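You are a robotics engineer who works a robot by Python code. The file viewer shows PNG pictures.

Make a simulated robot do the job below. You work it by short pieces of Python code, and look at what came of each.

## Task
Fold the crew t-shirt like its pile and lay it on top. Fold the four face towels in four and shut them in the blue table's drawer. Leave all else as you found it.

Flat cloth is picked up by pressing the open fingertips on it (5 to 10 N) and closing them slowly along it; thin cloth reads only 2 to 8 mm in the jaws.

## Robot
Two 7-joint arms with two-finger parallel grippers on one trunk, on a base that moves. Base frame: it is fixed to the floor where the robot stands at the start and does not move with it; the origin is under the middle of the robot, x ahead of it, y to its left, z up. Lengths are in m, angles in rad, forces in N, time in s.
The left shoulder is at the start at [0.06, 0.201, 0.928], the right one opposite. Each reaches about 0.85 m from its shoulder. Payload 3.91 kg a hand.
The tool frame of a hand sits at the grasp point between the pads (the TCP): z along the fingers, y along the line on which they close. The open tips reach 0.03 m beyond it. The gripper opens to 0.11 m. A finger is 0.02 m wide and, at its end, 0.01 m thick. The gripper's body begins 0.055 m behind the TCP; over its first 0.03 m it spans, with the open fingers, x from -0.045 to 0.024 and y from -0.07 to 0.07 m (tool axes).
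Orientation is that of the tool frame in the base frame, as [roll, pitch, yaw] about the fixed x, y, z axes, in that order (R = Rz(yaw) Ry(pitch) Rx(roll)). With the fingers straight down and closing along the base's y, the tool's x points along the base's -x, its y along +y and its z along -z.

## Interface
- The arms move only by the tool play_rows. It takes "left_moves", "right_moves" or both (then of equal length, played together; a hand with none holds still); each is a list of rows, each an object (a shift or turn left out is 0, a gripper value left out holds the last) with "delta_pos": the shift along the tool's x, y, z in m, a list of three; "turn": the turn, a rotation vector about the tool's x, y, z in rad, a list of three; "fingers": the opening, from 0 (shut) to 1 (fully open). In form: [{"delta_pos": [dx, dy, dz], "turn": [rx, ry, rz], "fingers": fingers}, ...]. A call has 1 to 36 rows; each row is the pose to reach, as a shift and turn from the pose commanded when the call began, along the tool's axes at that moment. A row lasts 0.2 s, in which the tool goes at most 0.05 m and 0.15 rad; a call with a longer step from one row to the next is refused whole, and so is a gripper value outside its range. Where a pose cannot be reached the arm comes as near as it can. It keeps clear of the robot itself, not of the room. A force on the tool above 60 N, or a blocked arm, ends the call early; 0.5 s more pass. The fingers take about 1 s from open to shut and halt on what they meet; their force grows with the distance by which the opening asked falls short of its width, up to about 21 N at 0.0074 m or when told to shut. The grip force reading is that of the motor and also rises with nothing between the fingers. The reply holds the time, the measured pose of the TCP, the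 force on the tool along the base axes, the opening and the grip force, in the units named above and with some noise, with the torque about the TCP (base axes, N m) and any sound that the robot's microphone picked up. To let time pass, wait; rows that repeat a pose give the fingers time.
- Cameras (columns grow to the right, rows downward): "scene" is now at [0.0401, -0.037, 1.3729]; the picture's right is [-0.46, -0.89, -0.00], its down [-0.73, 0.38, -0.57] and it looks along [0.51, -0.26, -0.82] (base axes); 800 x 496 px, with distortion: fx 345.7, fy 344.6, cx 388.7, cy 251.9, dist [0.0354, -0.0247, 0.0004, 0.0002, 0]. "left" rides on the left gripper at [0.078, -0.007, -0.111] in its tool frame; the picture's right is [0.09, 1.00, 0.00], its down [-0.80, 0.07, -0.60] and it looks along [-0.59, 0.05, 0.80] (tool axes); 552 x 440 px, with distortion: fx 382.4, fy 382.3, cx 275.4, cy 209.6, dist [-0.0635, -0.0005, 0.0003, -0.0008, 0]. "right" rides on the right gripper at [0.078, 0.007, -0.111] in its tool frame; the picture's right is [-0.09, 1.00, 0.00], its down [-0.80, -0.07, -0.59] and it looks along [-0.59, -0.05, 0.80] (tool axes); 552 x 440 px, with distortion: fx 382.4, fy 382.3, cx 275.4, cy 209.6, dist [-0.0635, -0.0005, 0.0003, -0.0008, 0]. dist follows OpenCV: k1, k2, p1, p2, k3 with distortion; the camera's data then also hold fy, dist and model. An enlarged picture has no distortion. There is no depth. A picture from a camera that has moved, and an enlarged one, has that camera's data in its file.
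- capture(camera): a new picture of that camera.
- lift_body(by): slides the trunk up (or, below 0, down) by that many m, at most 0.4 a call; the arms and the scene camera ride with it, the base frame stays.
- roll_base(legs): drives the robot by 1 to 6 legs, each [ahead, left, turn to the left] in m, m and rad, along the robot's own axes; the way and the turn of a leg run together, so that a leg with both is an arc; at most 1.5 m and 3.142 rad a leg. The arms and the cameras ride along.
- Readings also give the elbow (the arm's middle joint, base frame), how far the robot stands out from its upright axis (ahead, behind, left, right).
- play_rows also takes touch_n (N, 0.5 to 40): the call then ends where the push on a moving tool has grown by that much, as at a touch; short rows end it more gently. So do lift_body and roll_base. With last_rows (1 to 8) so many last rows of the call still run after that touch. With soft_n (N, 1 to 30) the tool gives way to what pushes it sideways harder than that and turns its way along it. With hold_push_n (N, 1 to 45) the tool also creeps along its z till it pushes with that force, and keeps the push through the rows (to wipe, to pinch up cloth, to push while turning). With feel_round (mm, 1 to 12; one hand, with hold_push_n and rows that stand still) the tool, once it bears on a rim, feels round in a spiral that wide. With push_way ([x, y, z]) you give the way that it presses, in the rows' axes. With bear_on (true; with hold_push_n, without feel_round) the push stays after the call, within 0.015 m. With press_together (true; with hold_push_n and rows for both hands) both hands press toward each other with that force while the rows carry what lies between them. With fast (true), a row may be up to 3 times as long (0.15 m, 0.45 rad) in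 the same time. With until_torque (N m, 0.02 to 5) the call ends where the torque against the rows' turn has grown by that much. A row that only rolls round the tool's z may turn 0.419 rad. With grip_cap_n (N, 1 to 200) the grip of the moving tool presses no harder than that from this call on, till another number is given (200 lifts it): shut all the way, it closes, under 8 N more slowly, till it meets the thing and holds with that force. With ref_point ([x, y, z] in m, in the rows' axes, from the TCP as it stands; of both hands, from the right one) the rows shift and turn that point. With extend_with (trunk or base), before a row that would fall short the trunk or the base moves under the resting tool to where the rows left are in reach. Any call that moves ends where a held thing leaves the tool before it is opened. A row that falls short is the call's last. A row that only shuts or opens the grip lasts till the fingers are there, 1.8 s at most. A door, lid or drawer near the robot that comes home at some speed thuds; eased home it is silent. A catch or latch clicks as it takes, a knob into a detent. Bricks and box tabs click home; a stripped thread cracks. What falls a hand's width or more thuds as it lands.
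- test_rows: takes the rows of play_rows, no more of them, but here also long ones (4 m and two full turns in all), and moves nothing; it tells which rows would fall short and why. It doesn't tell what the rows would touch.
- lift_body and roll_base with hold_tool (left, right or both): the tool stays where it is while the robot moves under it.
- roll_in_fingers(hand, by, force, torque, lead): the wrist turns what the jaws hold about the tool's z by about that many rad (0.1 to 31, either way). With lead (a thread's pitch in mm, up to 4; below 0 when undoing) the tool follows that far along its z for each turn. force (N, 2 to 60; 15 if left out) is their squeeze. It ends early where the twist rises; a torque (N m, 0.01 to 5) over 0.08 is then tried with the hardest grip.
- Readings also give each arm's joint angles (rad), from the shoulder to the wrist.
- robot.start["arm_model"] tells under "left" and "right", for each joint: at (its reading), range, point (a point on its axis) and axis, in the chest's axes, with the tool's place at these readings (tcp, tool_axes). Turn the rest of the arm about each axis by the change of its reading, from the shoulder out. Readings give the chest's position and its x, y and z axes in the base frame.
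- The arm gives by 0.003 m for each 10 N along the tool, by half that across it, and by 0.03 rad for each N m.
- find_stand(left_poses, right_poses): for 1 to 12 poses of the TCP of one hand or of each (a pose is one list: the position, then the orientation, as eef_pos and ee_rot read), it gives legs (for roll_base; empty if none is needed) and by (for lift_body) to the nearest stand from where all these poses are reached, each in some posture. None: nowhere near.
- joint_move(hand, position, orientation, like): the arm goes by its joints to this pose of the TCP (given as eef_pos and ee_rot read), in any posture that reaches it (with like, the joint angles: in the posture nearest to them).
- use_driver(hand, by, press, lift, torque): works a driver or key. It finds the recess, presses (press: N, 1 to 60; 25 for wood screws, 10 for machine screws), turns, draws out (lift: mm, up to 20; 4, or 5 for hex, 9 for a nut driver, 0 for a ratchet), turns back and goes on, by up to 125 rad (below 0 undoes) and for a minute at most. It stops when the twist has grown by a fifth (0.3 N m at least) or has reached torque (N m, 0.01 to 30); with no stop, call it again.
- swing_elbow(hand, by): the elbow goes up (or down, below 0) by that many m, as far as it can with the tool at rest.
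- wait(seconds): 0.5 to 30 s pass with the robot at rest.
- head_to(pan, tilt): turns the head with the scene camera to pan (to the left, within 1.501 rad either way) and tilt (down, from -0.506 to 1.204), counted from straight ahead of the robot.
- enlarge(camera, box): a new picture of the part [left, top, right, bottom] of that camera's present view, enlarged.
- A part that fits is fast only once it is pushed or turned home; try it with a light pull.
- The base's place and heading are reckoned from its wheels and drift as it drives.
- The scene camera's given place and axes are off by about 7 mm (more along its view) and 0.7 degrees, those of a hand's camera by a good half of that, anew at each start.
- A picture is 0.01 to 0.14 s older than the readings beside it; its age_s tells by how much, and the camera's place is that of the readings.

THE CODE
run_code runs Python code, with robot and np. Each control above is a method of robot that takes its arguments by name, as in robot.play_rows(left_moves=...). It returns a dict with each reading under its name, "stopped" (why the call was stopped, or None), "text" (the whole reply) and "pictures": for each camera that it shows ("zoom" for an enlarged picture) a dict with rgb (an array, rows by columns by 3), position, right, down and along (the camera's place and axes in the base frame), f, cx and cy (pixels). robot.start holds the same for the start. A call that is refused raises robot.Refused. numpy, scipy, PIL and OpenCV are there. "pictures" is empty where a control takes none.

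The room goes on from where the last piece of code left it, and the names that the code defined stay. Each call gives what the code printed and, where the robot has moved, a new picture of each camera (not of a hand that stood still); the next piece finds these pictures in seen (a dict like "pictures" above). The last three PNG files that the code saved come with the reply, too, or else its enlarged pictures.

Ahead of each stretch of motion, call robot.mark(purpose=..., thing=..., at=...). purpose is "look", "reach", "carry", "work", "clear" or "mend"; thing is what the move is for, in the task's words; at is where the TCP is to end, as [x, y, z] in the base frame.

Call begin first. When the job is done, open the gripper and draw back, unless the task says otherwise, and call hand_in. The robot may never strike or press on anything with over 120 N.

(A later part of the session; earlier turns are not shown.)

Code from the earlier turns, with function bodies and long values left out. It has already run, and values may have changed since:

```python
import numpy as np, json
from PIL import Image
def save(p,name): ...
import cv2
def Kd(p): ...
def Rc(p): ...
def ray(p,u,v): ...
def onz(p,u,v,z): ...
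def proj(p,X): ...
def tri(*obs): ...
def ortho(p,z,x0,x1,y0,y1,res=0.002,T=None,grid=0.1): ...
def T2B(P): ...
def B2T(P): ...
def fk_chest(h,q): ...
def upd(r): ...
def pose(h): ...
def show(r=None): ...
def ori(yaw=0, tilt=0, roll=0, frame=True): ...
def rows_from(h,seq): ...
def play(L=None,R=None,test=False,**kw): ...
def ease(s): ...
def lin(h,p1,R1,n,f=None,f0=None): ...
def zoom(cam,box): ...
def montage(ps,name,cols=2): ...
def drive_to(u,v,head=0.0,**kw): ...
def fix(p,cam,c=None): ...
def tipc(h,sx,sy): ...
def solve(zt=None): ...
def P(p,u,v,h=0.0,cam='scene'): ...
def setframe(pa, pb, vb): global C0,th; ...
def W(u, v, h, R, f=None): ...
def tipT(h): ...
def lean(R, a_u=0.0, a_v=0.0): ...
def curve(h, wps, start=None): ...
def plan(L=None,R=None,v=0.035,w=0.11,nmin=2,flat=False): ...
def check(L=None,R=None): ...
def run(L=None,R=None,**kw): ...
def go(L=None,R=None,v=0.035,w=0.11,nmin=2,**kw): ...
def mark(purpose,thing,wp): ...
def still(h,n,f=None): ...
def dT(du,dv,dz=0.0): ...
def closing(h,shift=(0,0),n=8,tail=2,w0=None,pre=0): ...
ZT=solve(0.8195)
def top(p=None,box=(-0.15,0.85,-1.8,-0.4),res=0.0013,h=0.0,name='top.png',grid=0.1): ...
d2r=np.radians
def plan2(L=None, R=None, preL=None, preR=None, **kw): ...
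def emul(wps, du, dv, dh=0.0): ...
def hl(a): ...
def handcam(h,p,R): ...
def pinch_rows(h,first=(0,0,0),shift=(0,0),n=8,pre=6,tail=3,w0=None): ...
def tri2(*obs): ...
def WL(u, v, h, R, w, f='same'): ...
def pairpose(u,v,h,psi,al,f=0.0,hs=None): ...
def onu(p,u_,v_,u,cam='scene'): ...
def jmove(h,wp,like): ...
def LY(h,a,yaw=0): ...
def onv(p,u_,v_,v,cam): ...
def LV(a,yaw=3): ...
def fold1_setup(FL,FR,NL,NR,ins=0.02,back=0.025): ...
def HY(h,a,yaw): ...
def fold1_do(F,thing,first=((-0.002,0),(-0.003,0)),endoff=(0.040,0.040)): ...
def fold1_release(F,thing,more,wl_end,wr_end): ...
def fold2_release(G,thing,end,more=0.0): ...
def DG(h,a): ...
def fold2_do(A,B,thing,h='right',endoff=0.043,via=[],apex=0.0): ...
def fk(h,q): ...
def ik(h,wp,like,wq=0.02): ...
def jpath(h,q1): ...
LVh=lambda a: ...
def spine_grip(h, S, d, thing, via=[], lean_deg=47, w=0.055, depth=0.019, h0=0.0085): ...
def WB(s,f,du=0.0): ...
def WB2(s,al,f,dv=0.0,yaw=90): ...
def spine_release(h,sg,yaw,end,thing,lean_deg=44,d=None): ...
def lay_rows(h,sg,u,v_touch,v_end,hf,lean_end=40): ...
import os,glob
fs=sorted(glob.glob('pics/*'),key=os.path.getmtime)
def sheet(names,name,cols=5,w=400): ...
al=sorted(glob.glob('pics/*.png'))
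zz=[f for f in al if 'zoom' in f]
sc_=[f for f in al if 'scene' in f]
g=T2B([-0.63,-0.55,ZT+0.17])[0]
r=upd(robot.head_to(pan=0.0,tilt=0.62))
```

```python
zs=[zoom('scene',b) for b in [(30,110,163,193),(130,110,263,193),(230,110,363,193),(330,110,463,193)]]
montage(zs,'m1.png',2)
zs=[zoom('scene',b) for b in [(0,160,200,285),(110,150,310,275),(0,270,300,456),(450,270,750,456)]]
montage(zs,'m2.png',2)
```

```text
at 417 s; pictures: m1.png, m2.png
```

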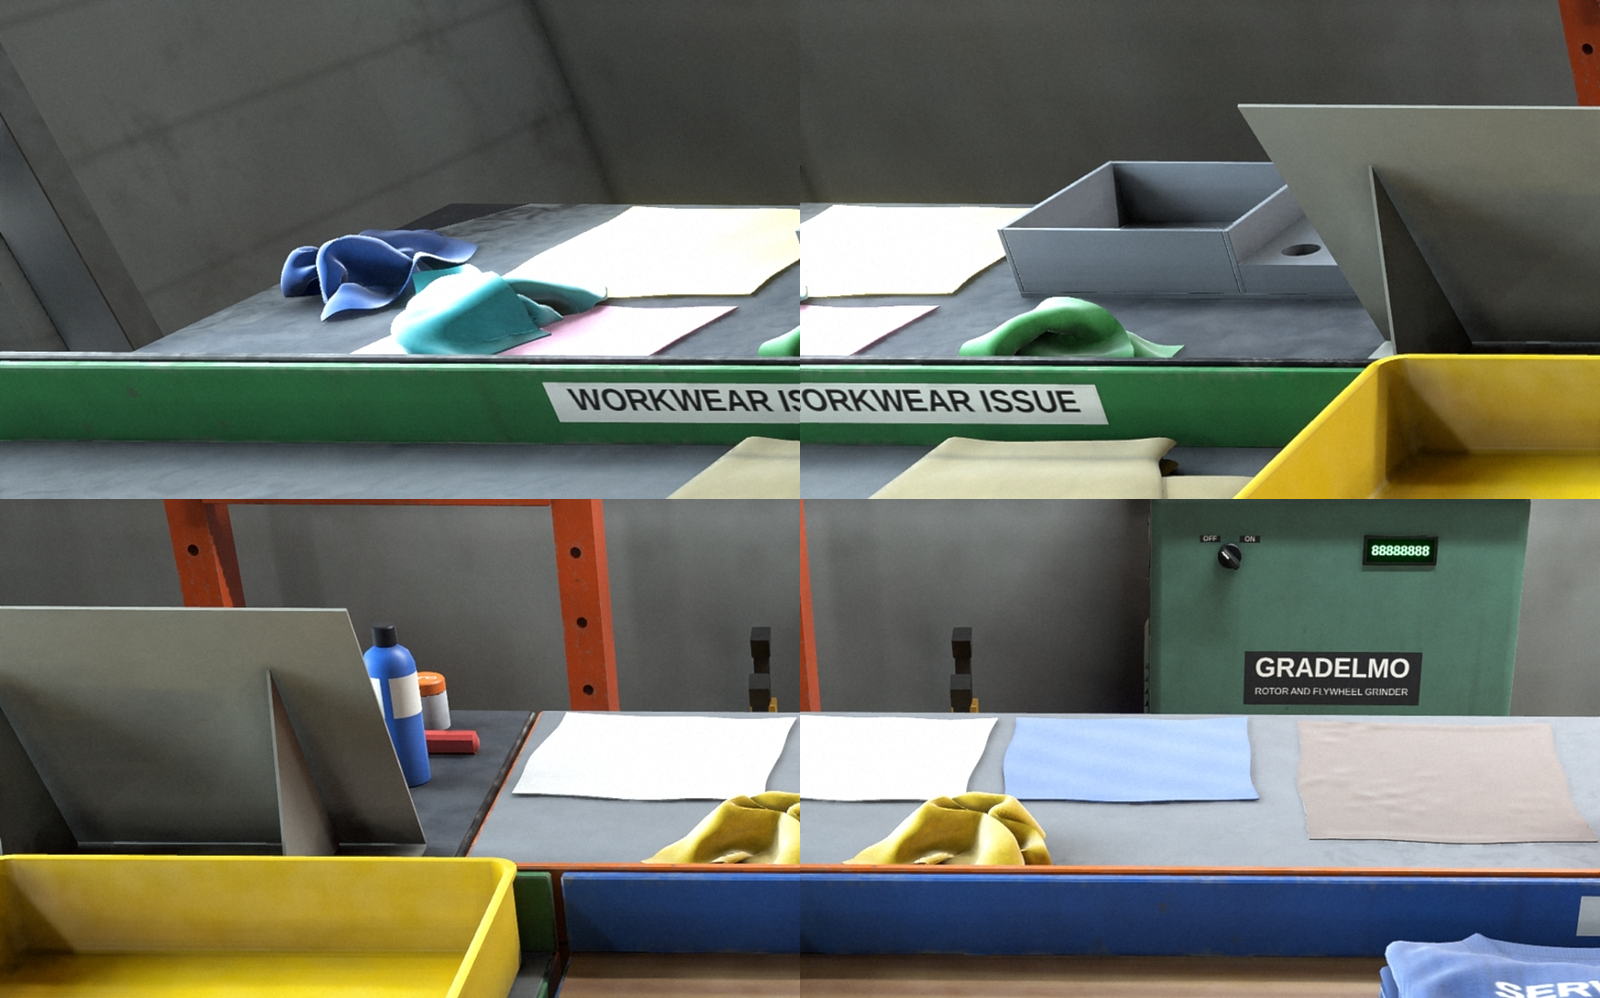

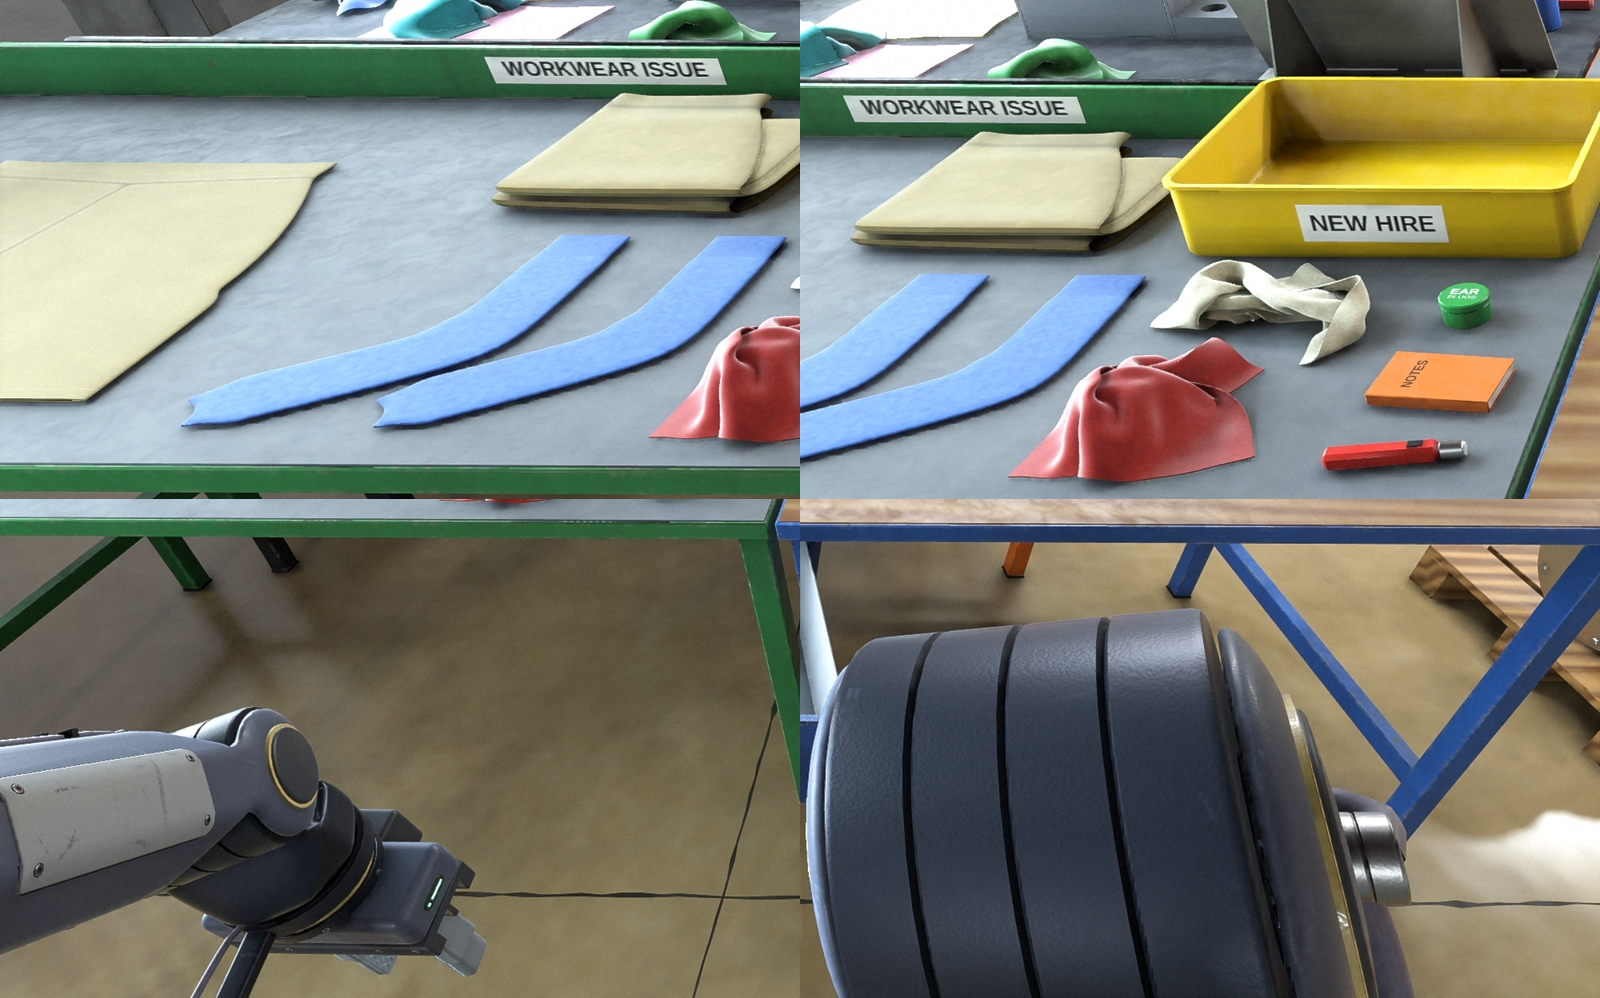

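```python
r=upd(robot.head_to(pan=-1.35,tilt=0.3))
pR=robot.capture(camera='scene')['pictures']['scene']
Image.fromarray(cv2.resize(pR['rgb'],None,fx=2,fy=2,interpolation=cv2.INTER_CUBIC)).save('a.png')
```

```text
at 419 s; pictures: scene, a.png
```

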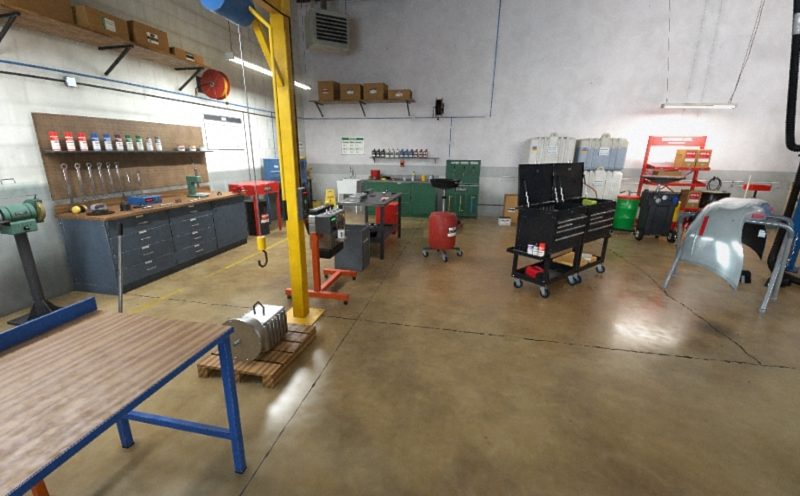

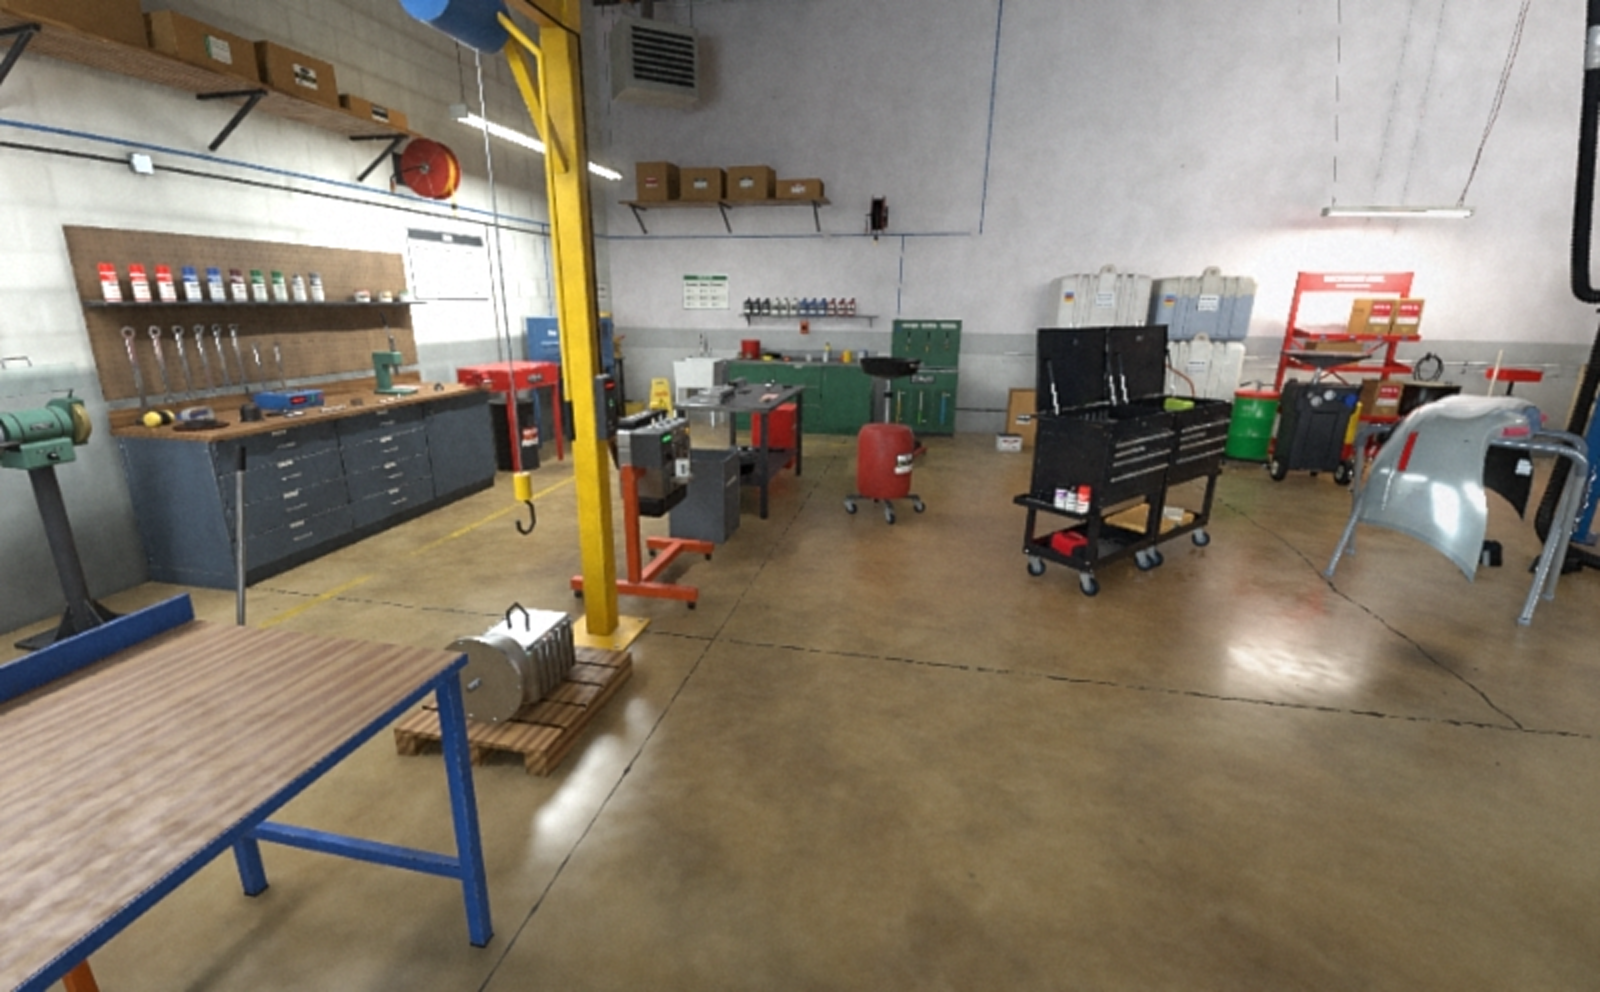

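```python
zs=[zoom('scene',b) for b in [(50,170,183,253),(150,160,283,243),(310,160,443,243),(505,170,638,253),(500,220,633,303),(180,290,340,390)]]
montage(zs,'m1.png',2)
```

```text
at 419 s; pictures: m1.png
```

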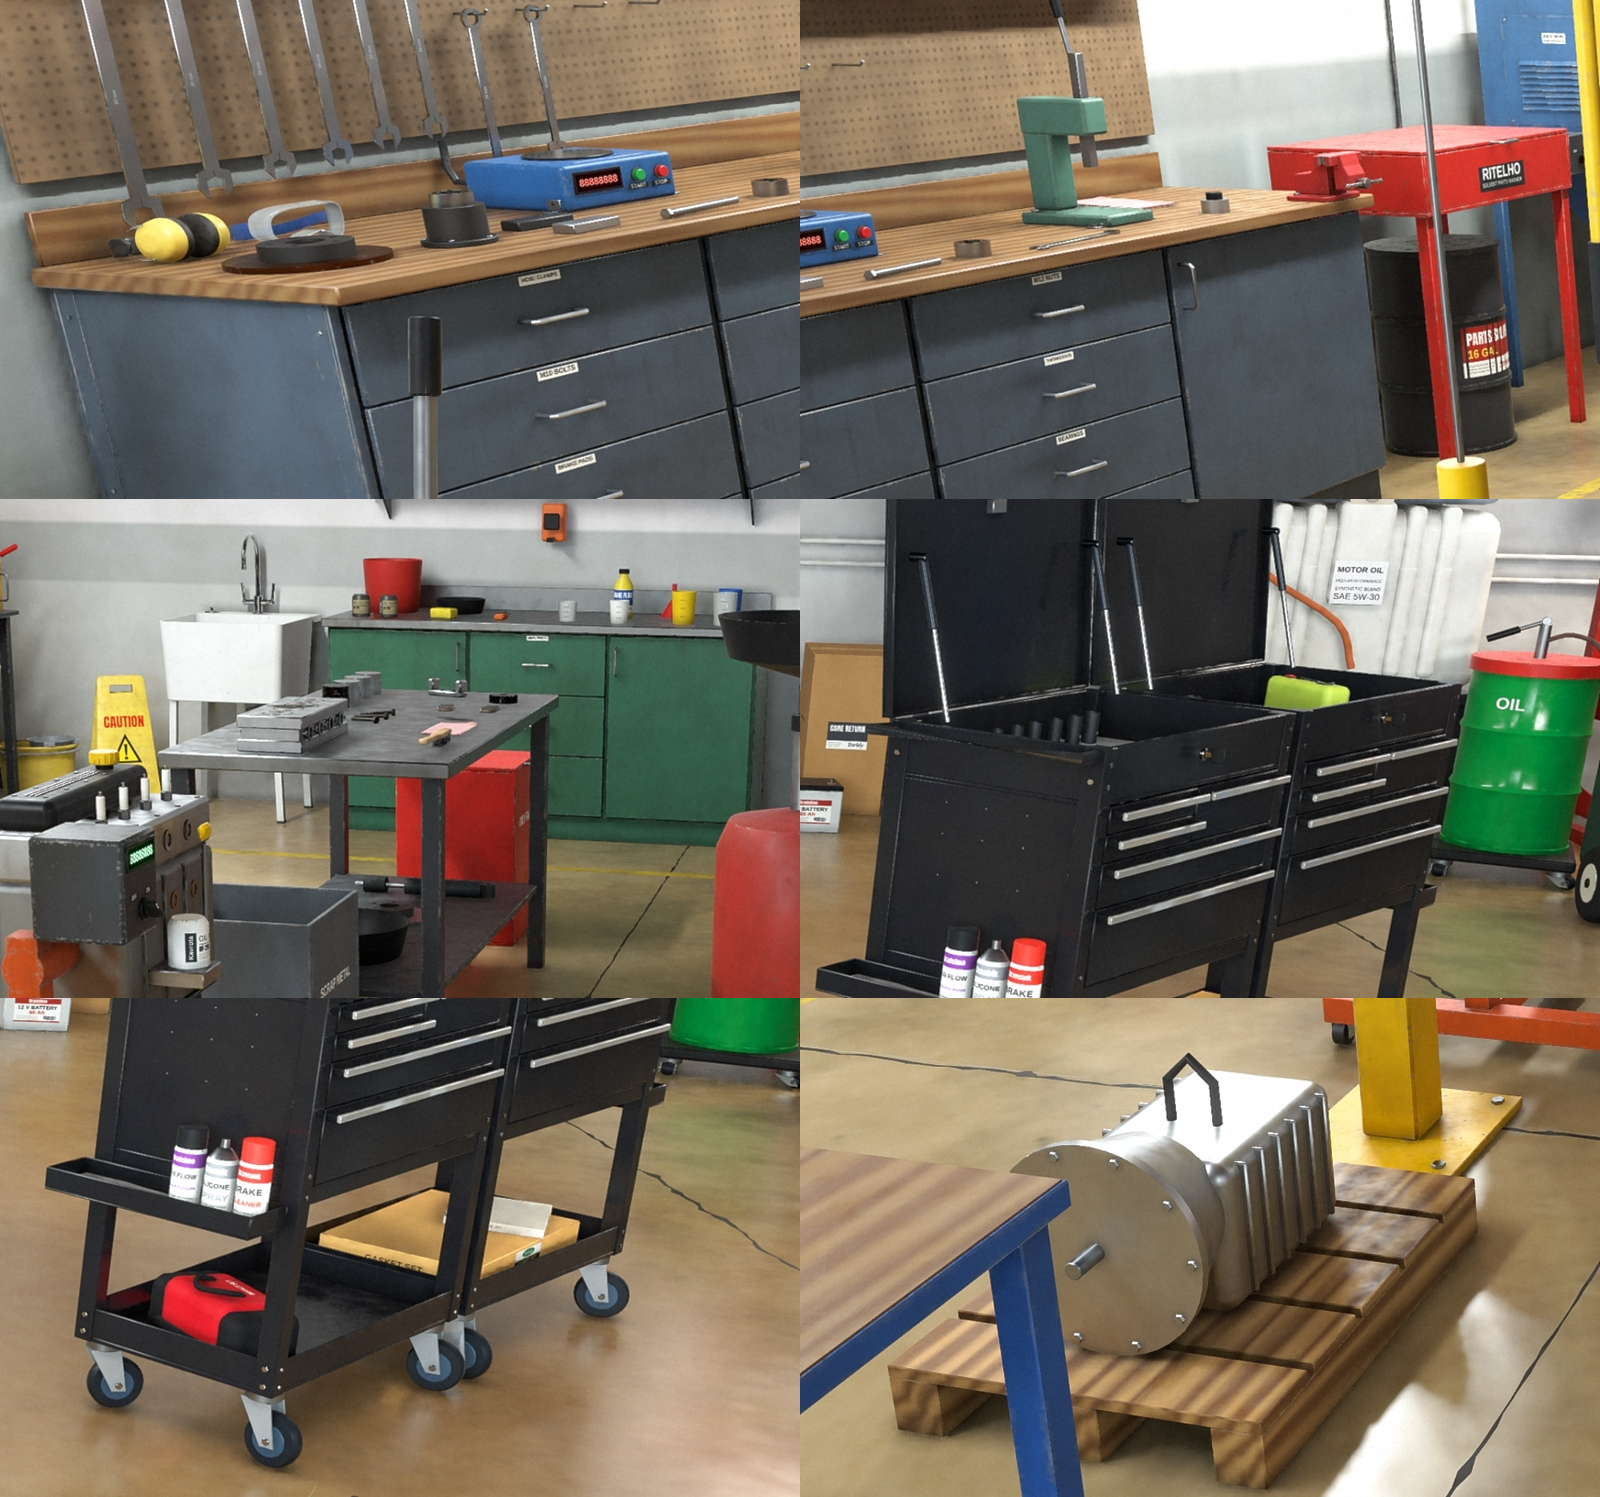

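```python
r=upd(robot.head_to(pan=1.1,tilt=0.42))
pL=robot.capture(camera='scene')['pictures']['scene']
Image.fromarray(cv2.resize(pL['rgb'],None,fx=2,fy=2,interpolation=cv2.INTER_CUBIC)).save('a.png')
```

```text
at 421 s; pictures: scene, a.png
```

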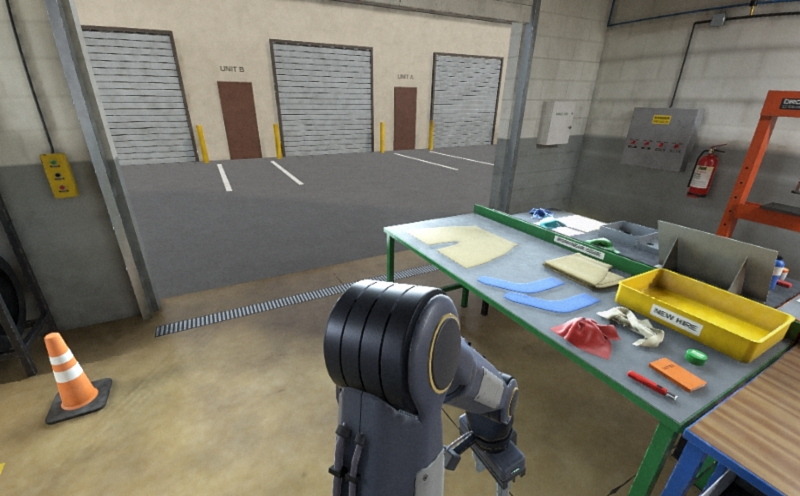

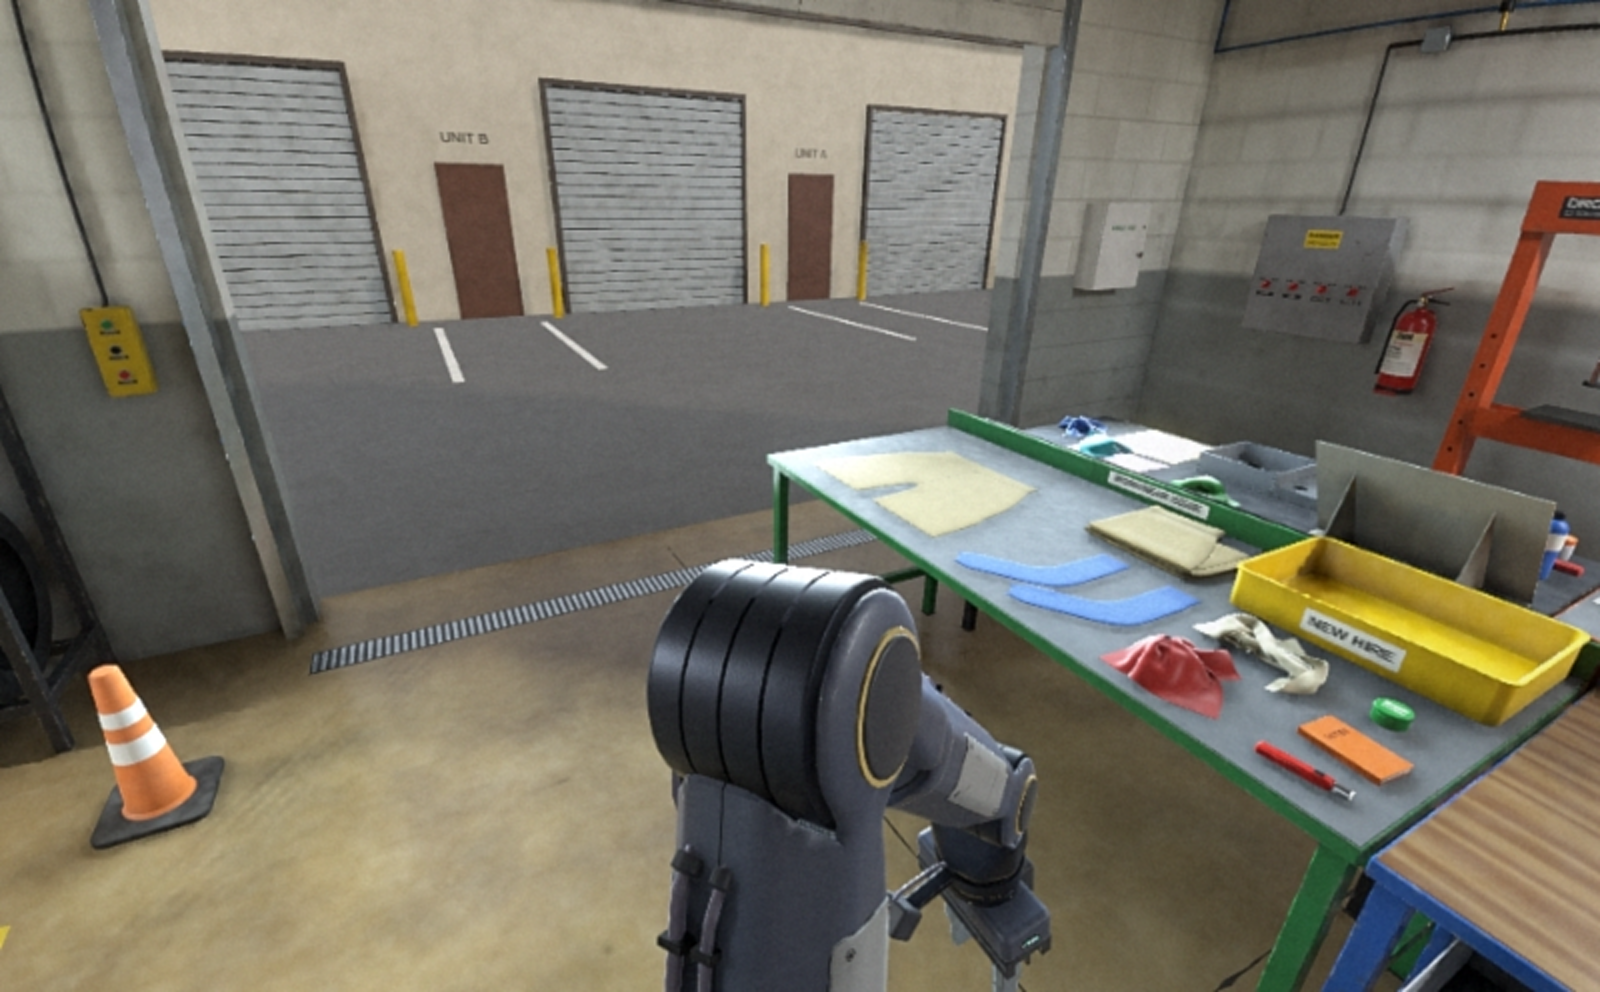

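```python
im=ortho(fix(pL,'scene'),0.0,-1.5,3.0,-0.5,4.0,0.005,T=T2B,grid=0.5); Image.fromarray(im).save('o1.png')
im=ortho(fix(pL,'scene'),ZT,-0.3,1.8,-0.2,2.3,0.0025,T=T2B,grid=0.2); Image.fromarray(im).save('o2.png')
zs=[zoom('scene',b) for b in [(505,190,638,273),(540,280,673,363)]]
montage(zs,'m1.png',2)
```

```text
at 421 s; pictures: o1.png, o2.png, m1.png
```

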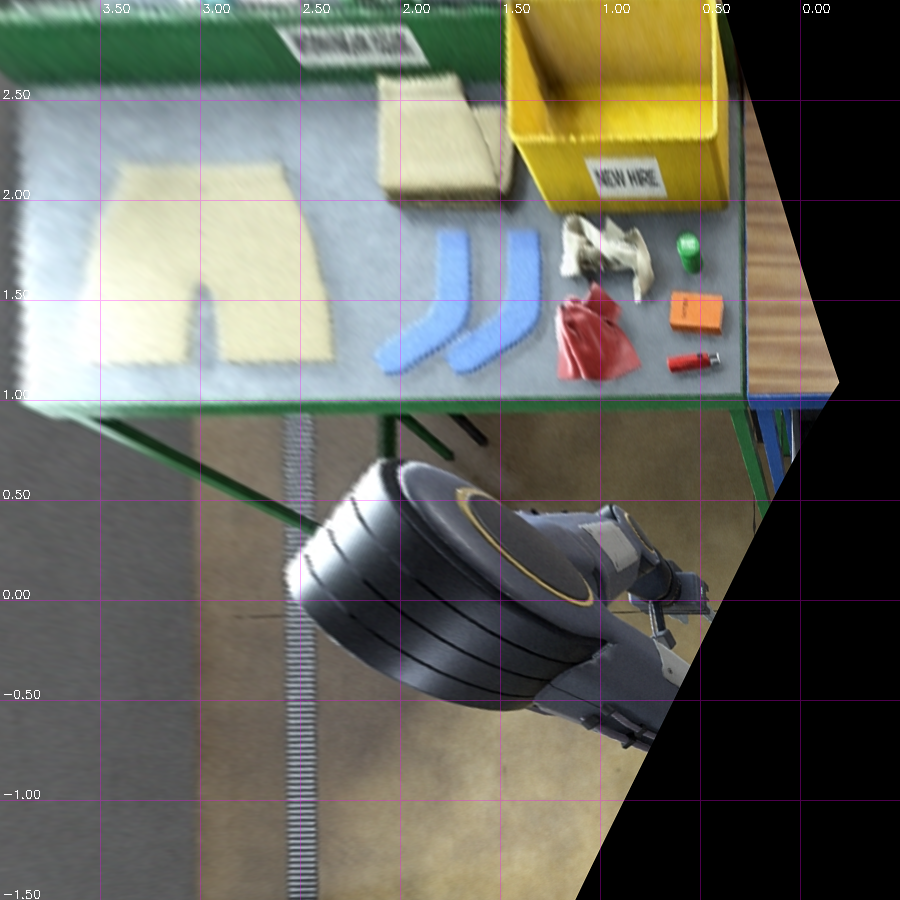

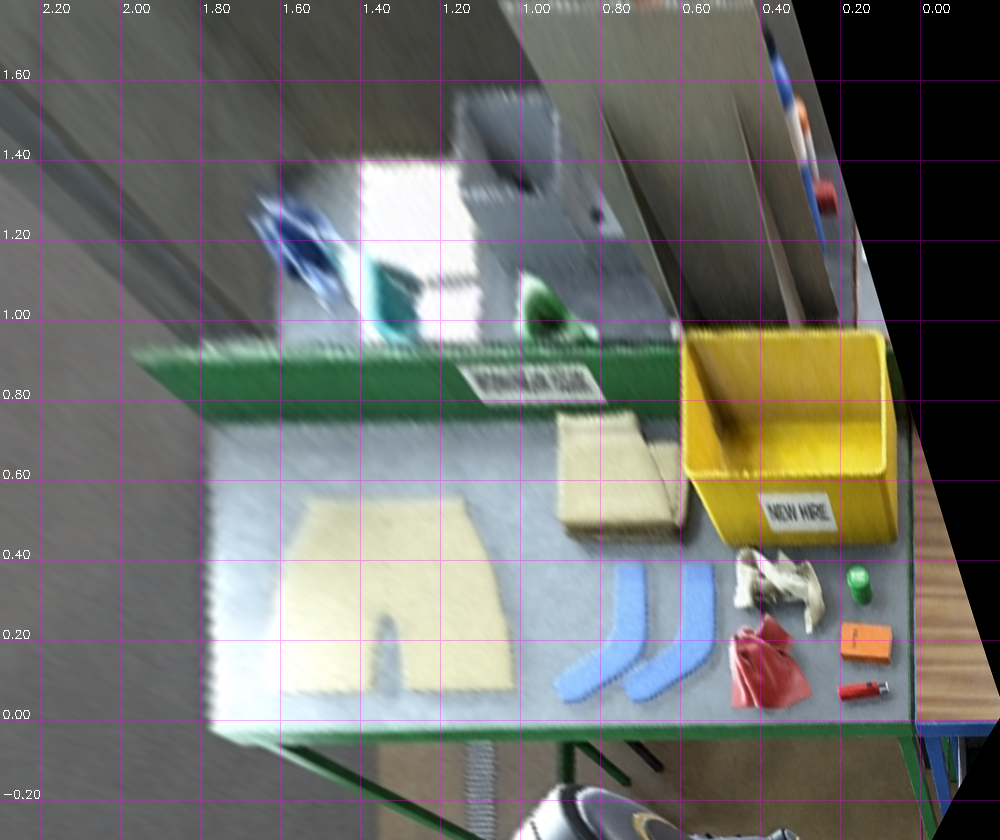

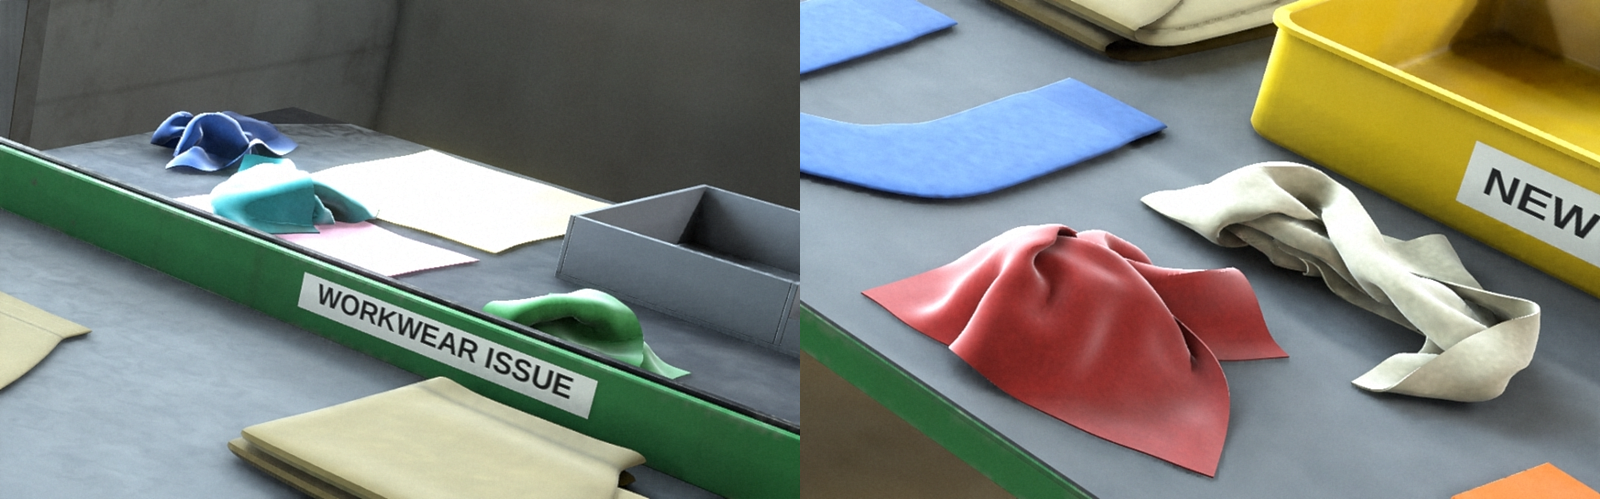

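View /workdir/runs/start0/pics/002_zoom.png

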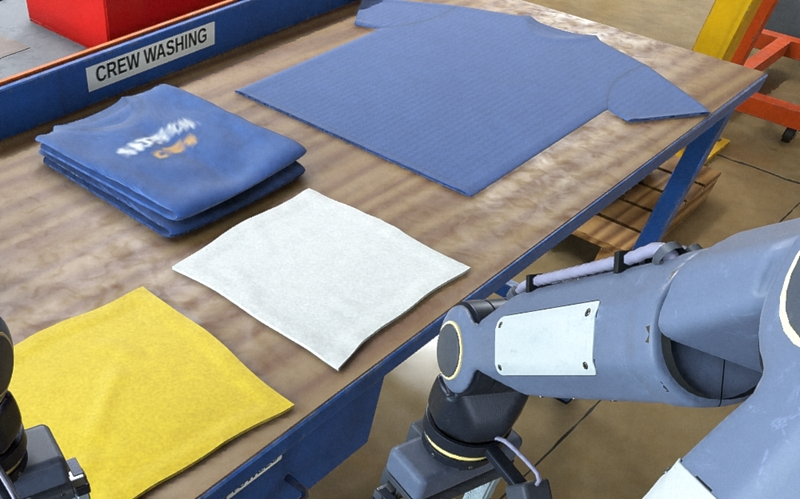

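View /workdir/runs/start0/pics/010_zoom.png

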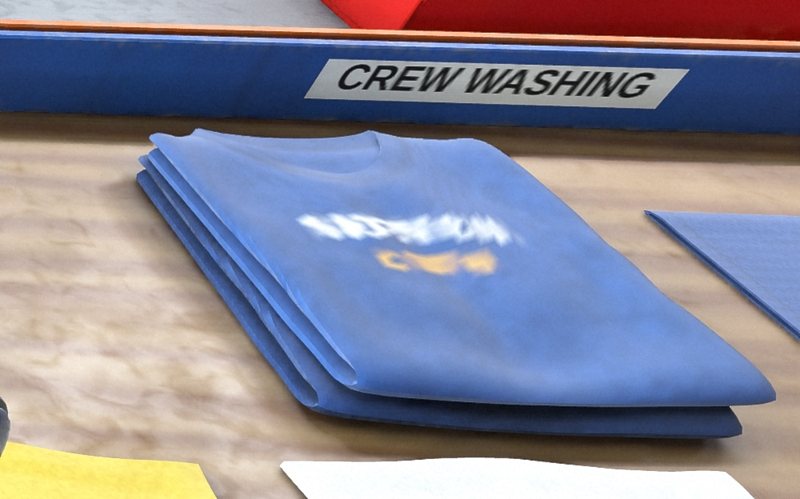

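View /workdir/runs/start0/pics/022_zoom.png

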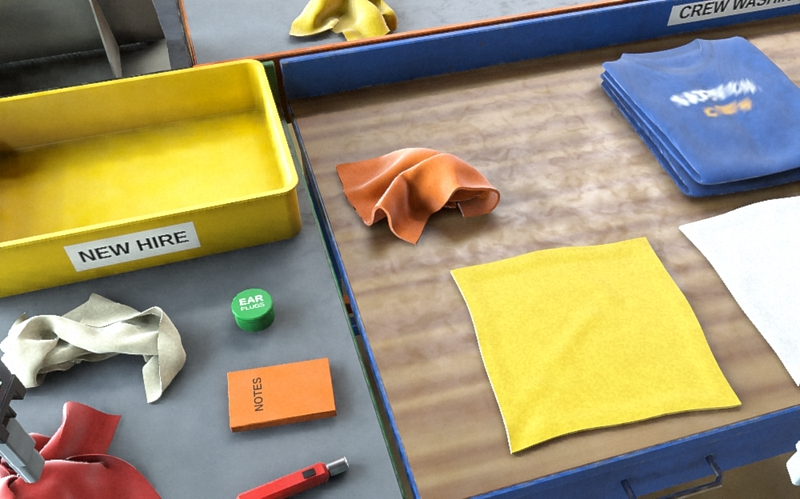

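View /workdir/runs/start0/pics/025_zoom.png

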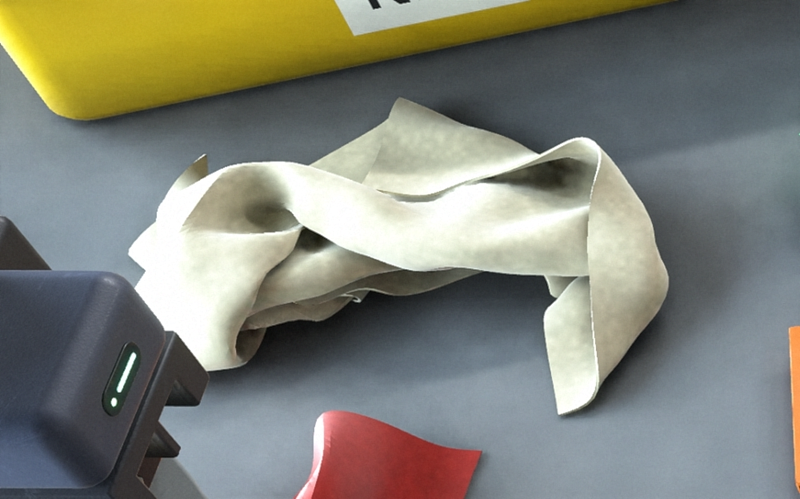

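View /workdir/runs/start0/pics/030_zoom.png

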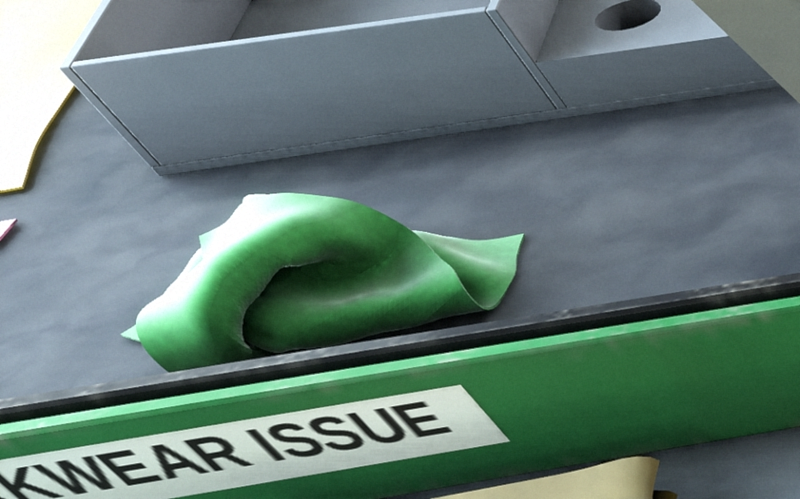

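```python
g=T2B([-0.5,1.2,ZT+0.17])[0]
robot.mark(purpose='look',thing='fourth face towel',at=[float(x) for x in g])
r=drive_to(-0.72,0.85,head=d2r(80)); 
r=upd(robot.head_to(pan=1.5,tilt=0.35)); show(r)
pB=robot.capture(camera='scene')['pictures']['scene']
Image.fromarray(cv2.resize(pB['rgb'],None,fx=2,fy=2,interpolation=cv2.INTER_CUBIC)).save('a.png')
```

```text
legs [[1.059 0.78  1.395]]
t 429.1 stopped None base [-0.6292, 0.5738, 1.752] T [-0.73   0.864] chest z 1.0974
  left tipT [-1.0529  1.2976  0.9581] F [0.4, -0.1, -0.4] w 0.0447 g 0.0 q [-0.11  0.21 -0.66  2.02 -0.12  0.62 -0.48]
  right tipT [-0.4525  1.1879  0.9597] F [-0.3, -0.4, -0.2] w 0.0445 g 0.1 q [-1.    0.8  -1.49  2.1  -2.37 -1.02  2.28]
at 429 s; pictures: scene, right, left, a.png
```

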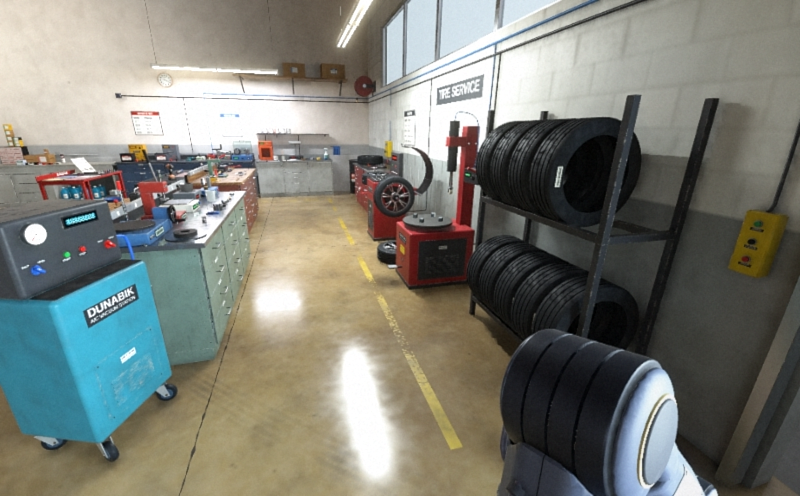

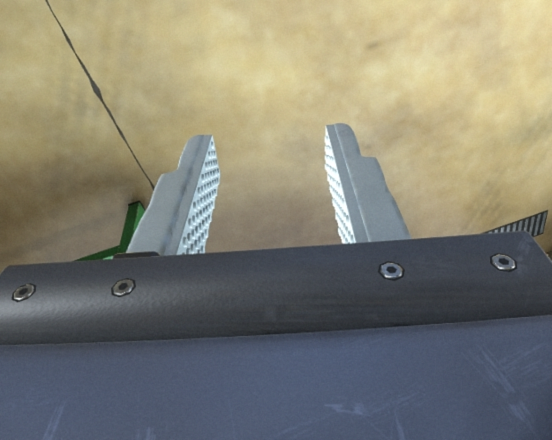

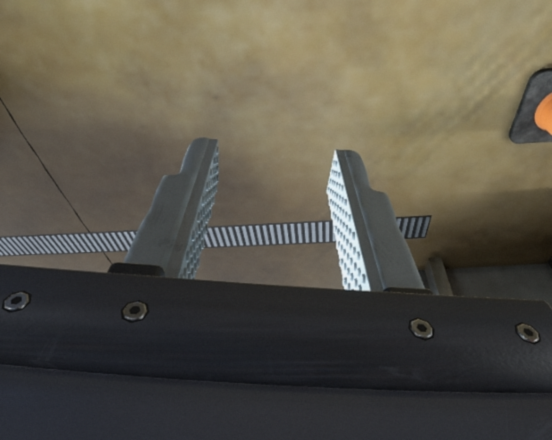

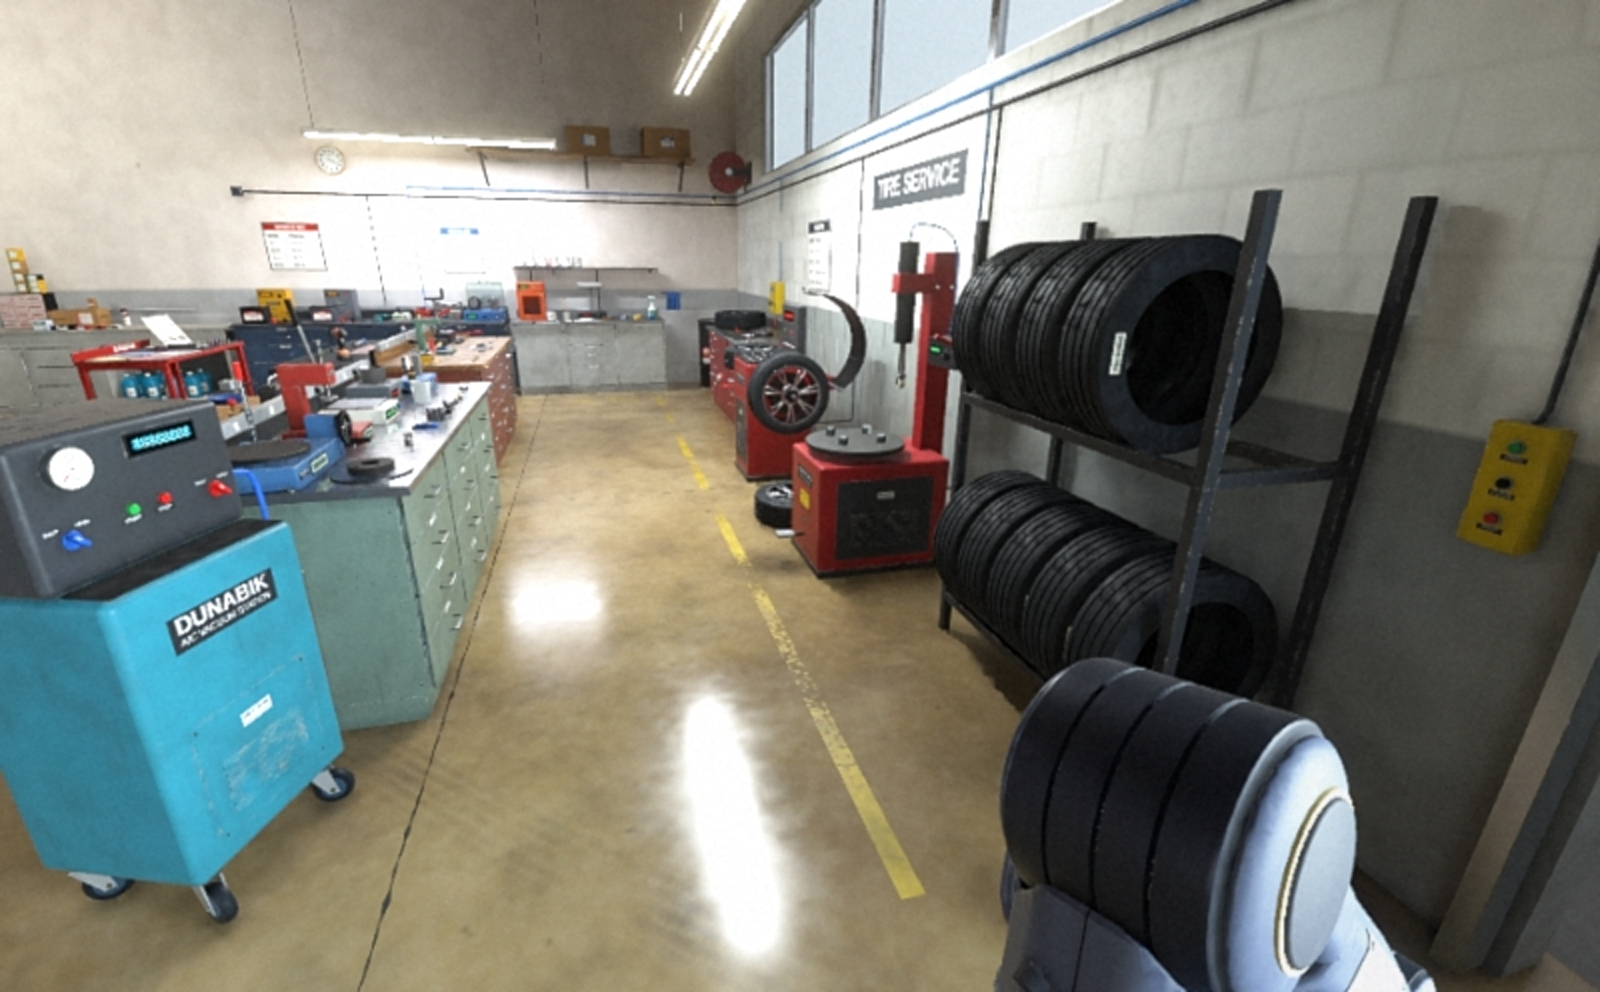

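```python
zs=[zoom('scene',b) for b in [(110,180,270,280),(130,140,263,223),(0,130,133,213),(245,125,378,208)]]
montage(zs,'m1.png',2)
r=upd(robot.head_to(pan=-1.3,tilt=0.55))
pK=robot.capture(camera='scene')['pictures']['scene']
Image.fromarray(cv2.resize(pK['rgb'],None,fx=2,fy=2,interpolation=cv2.INTER_CUBIC)).save('a.png')
```

```text
at 432 s; pictures: scene, m1.png, a.png
```

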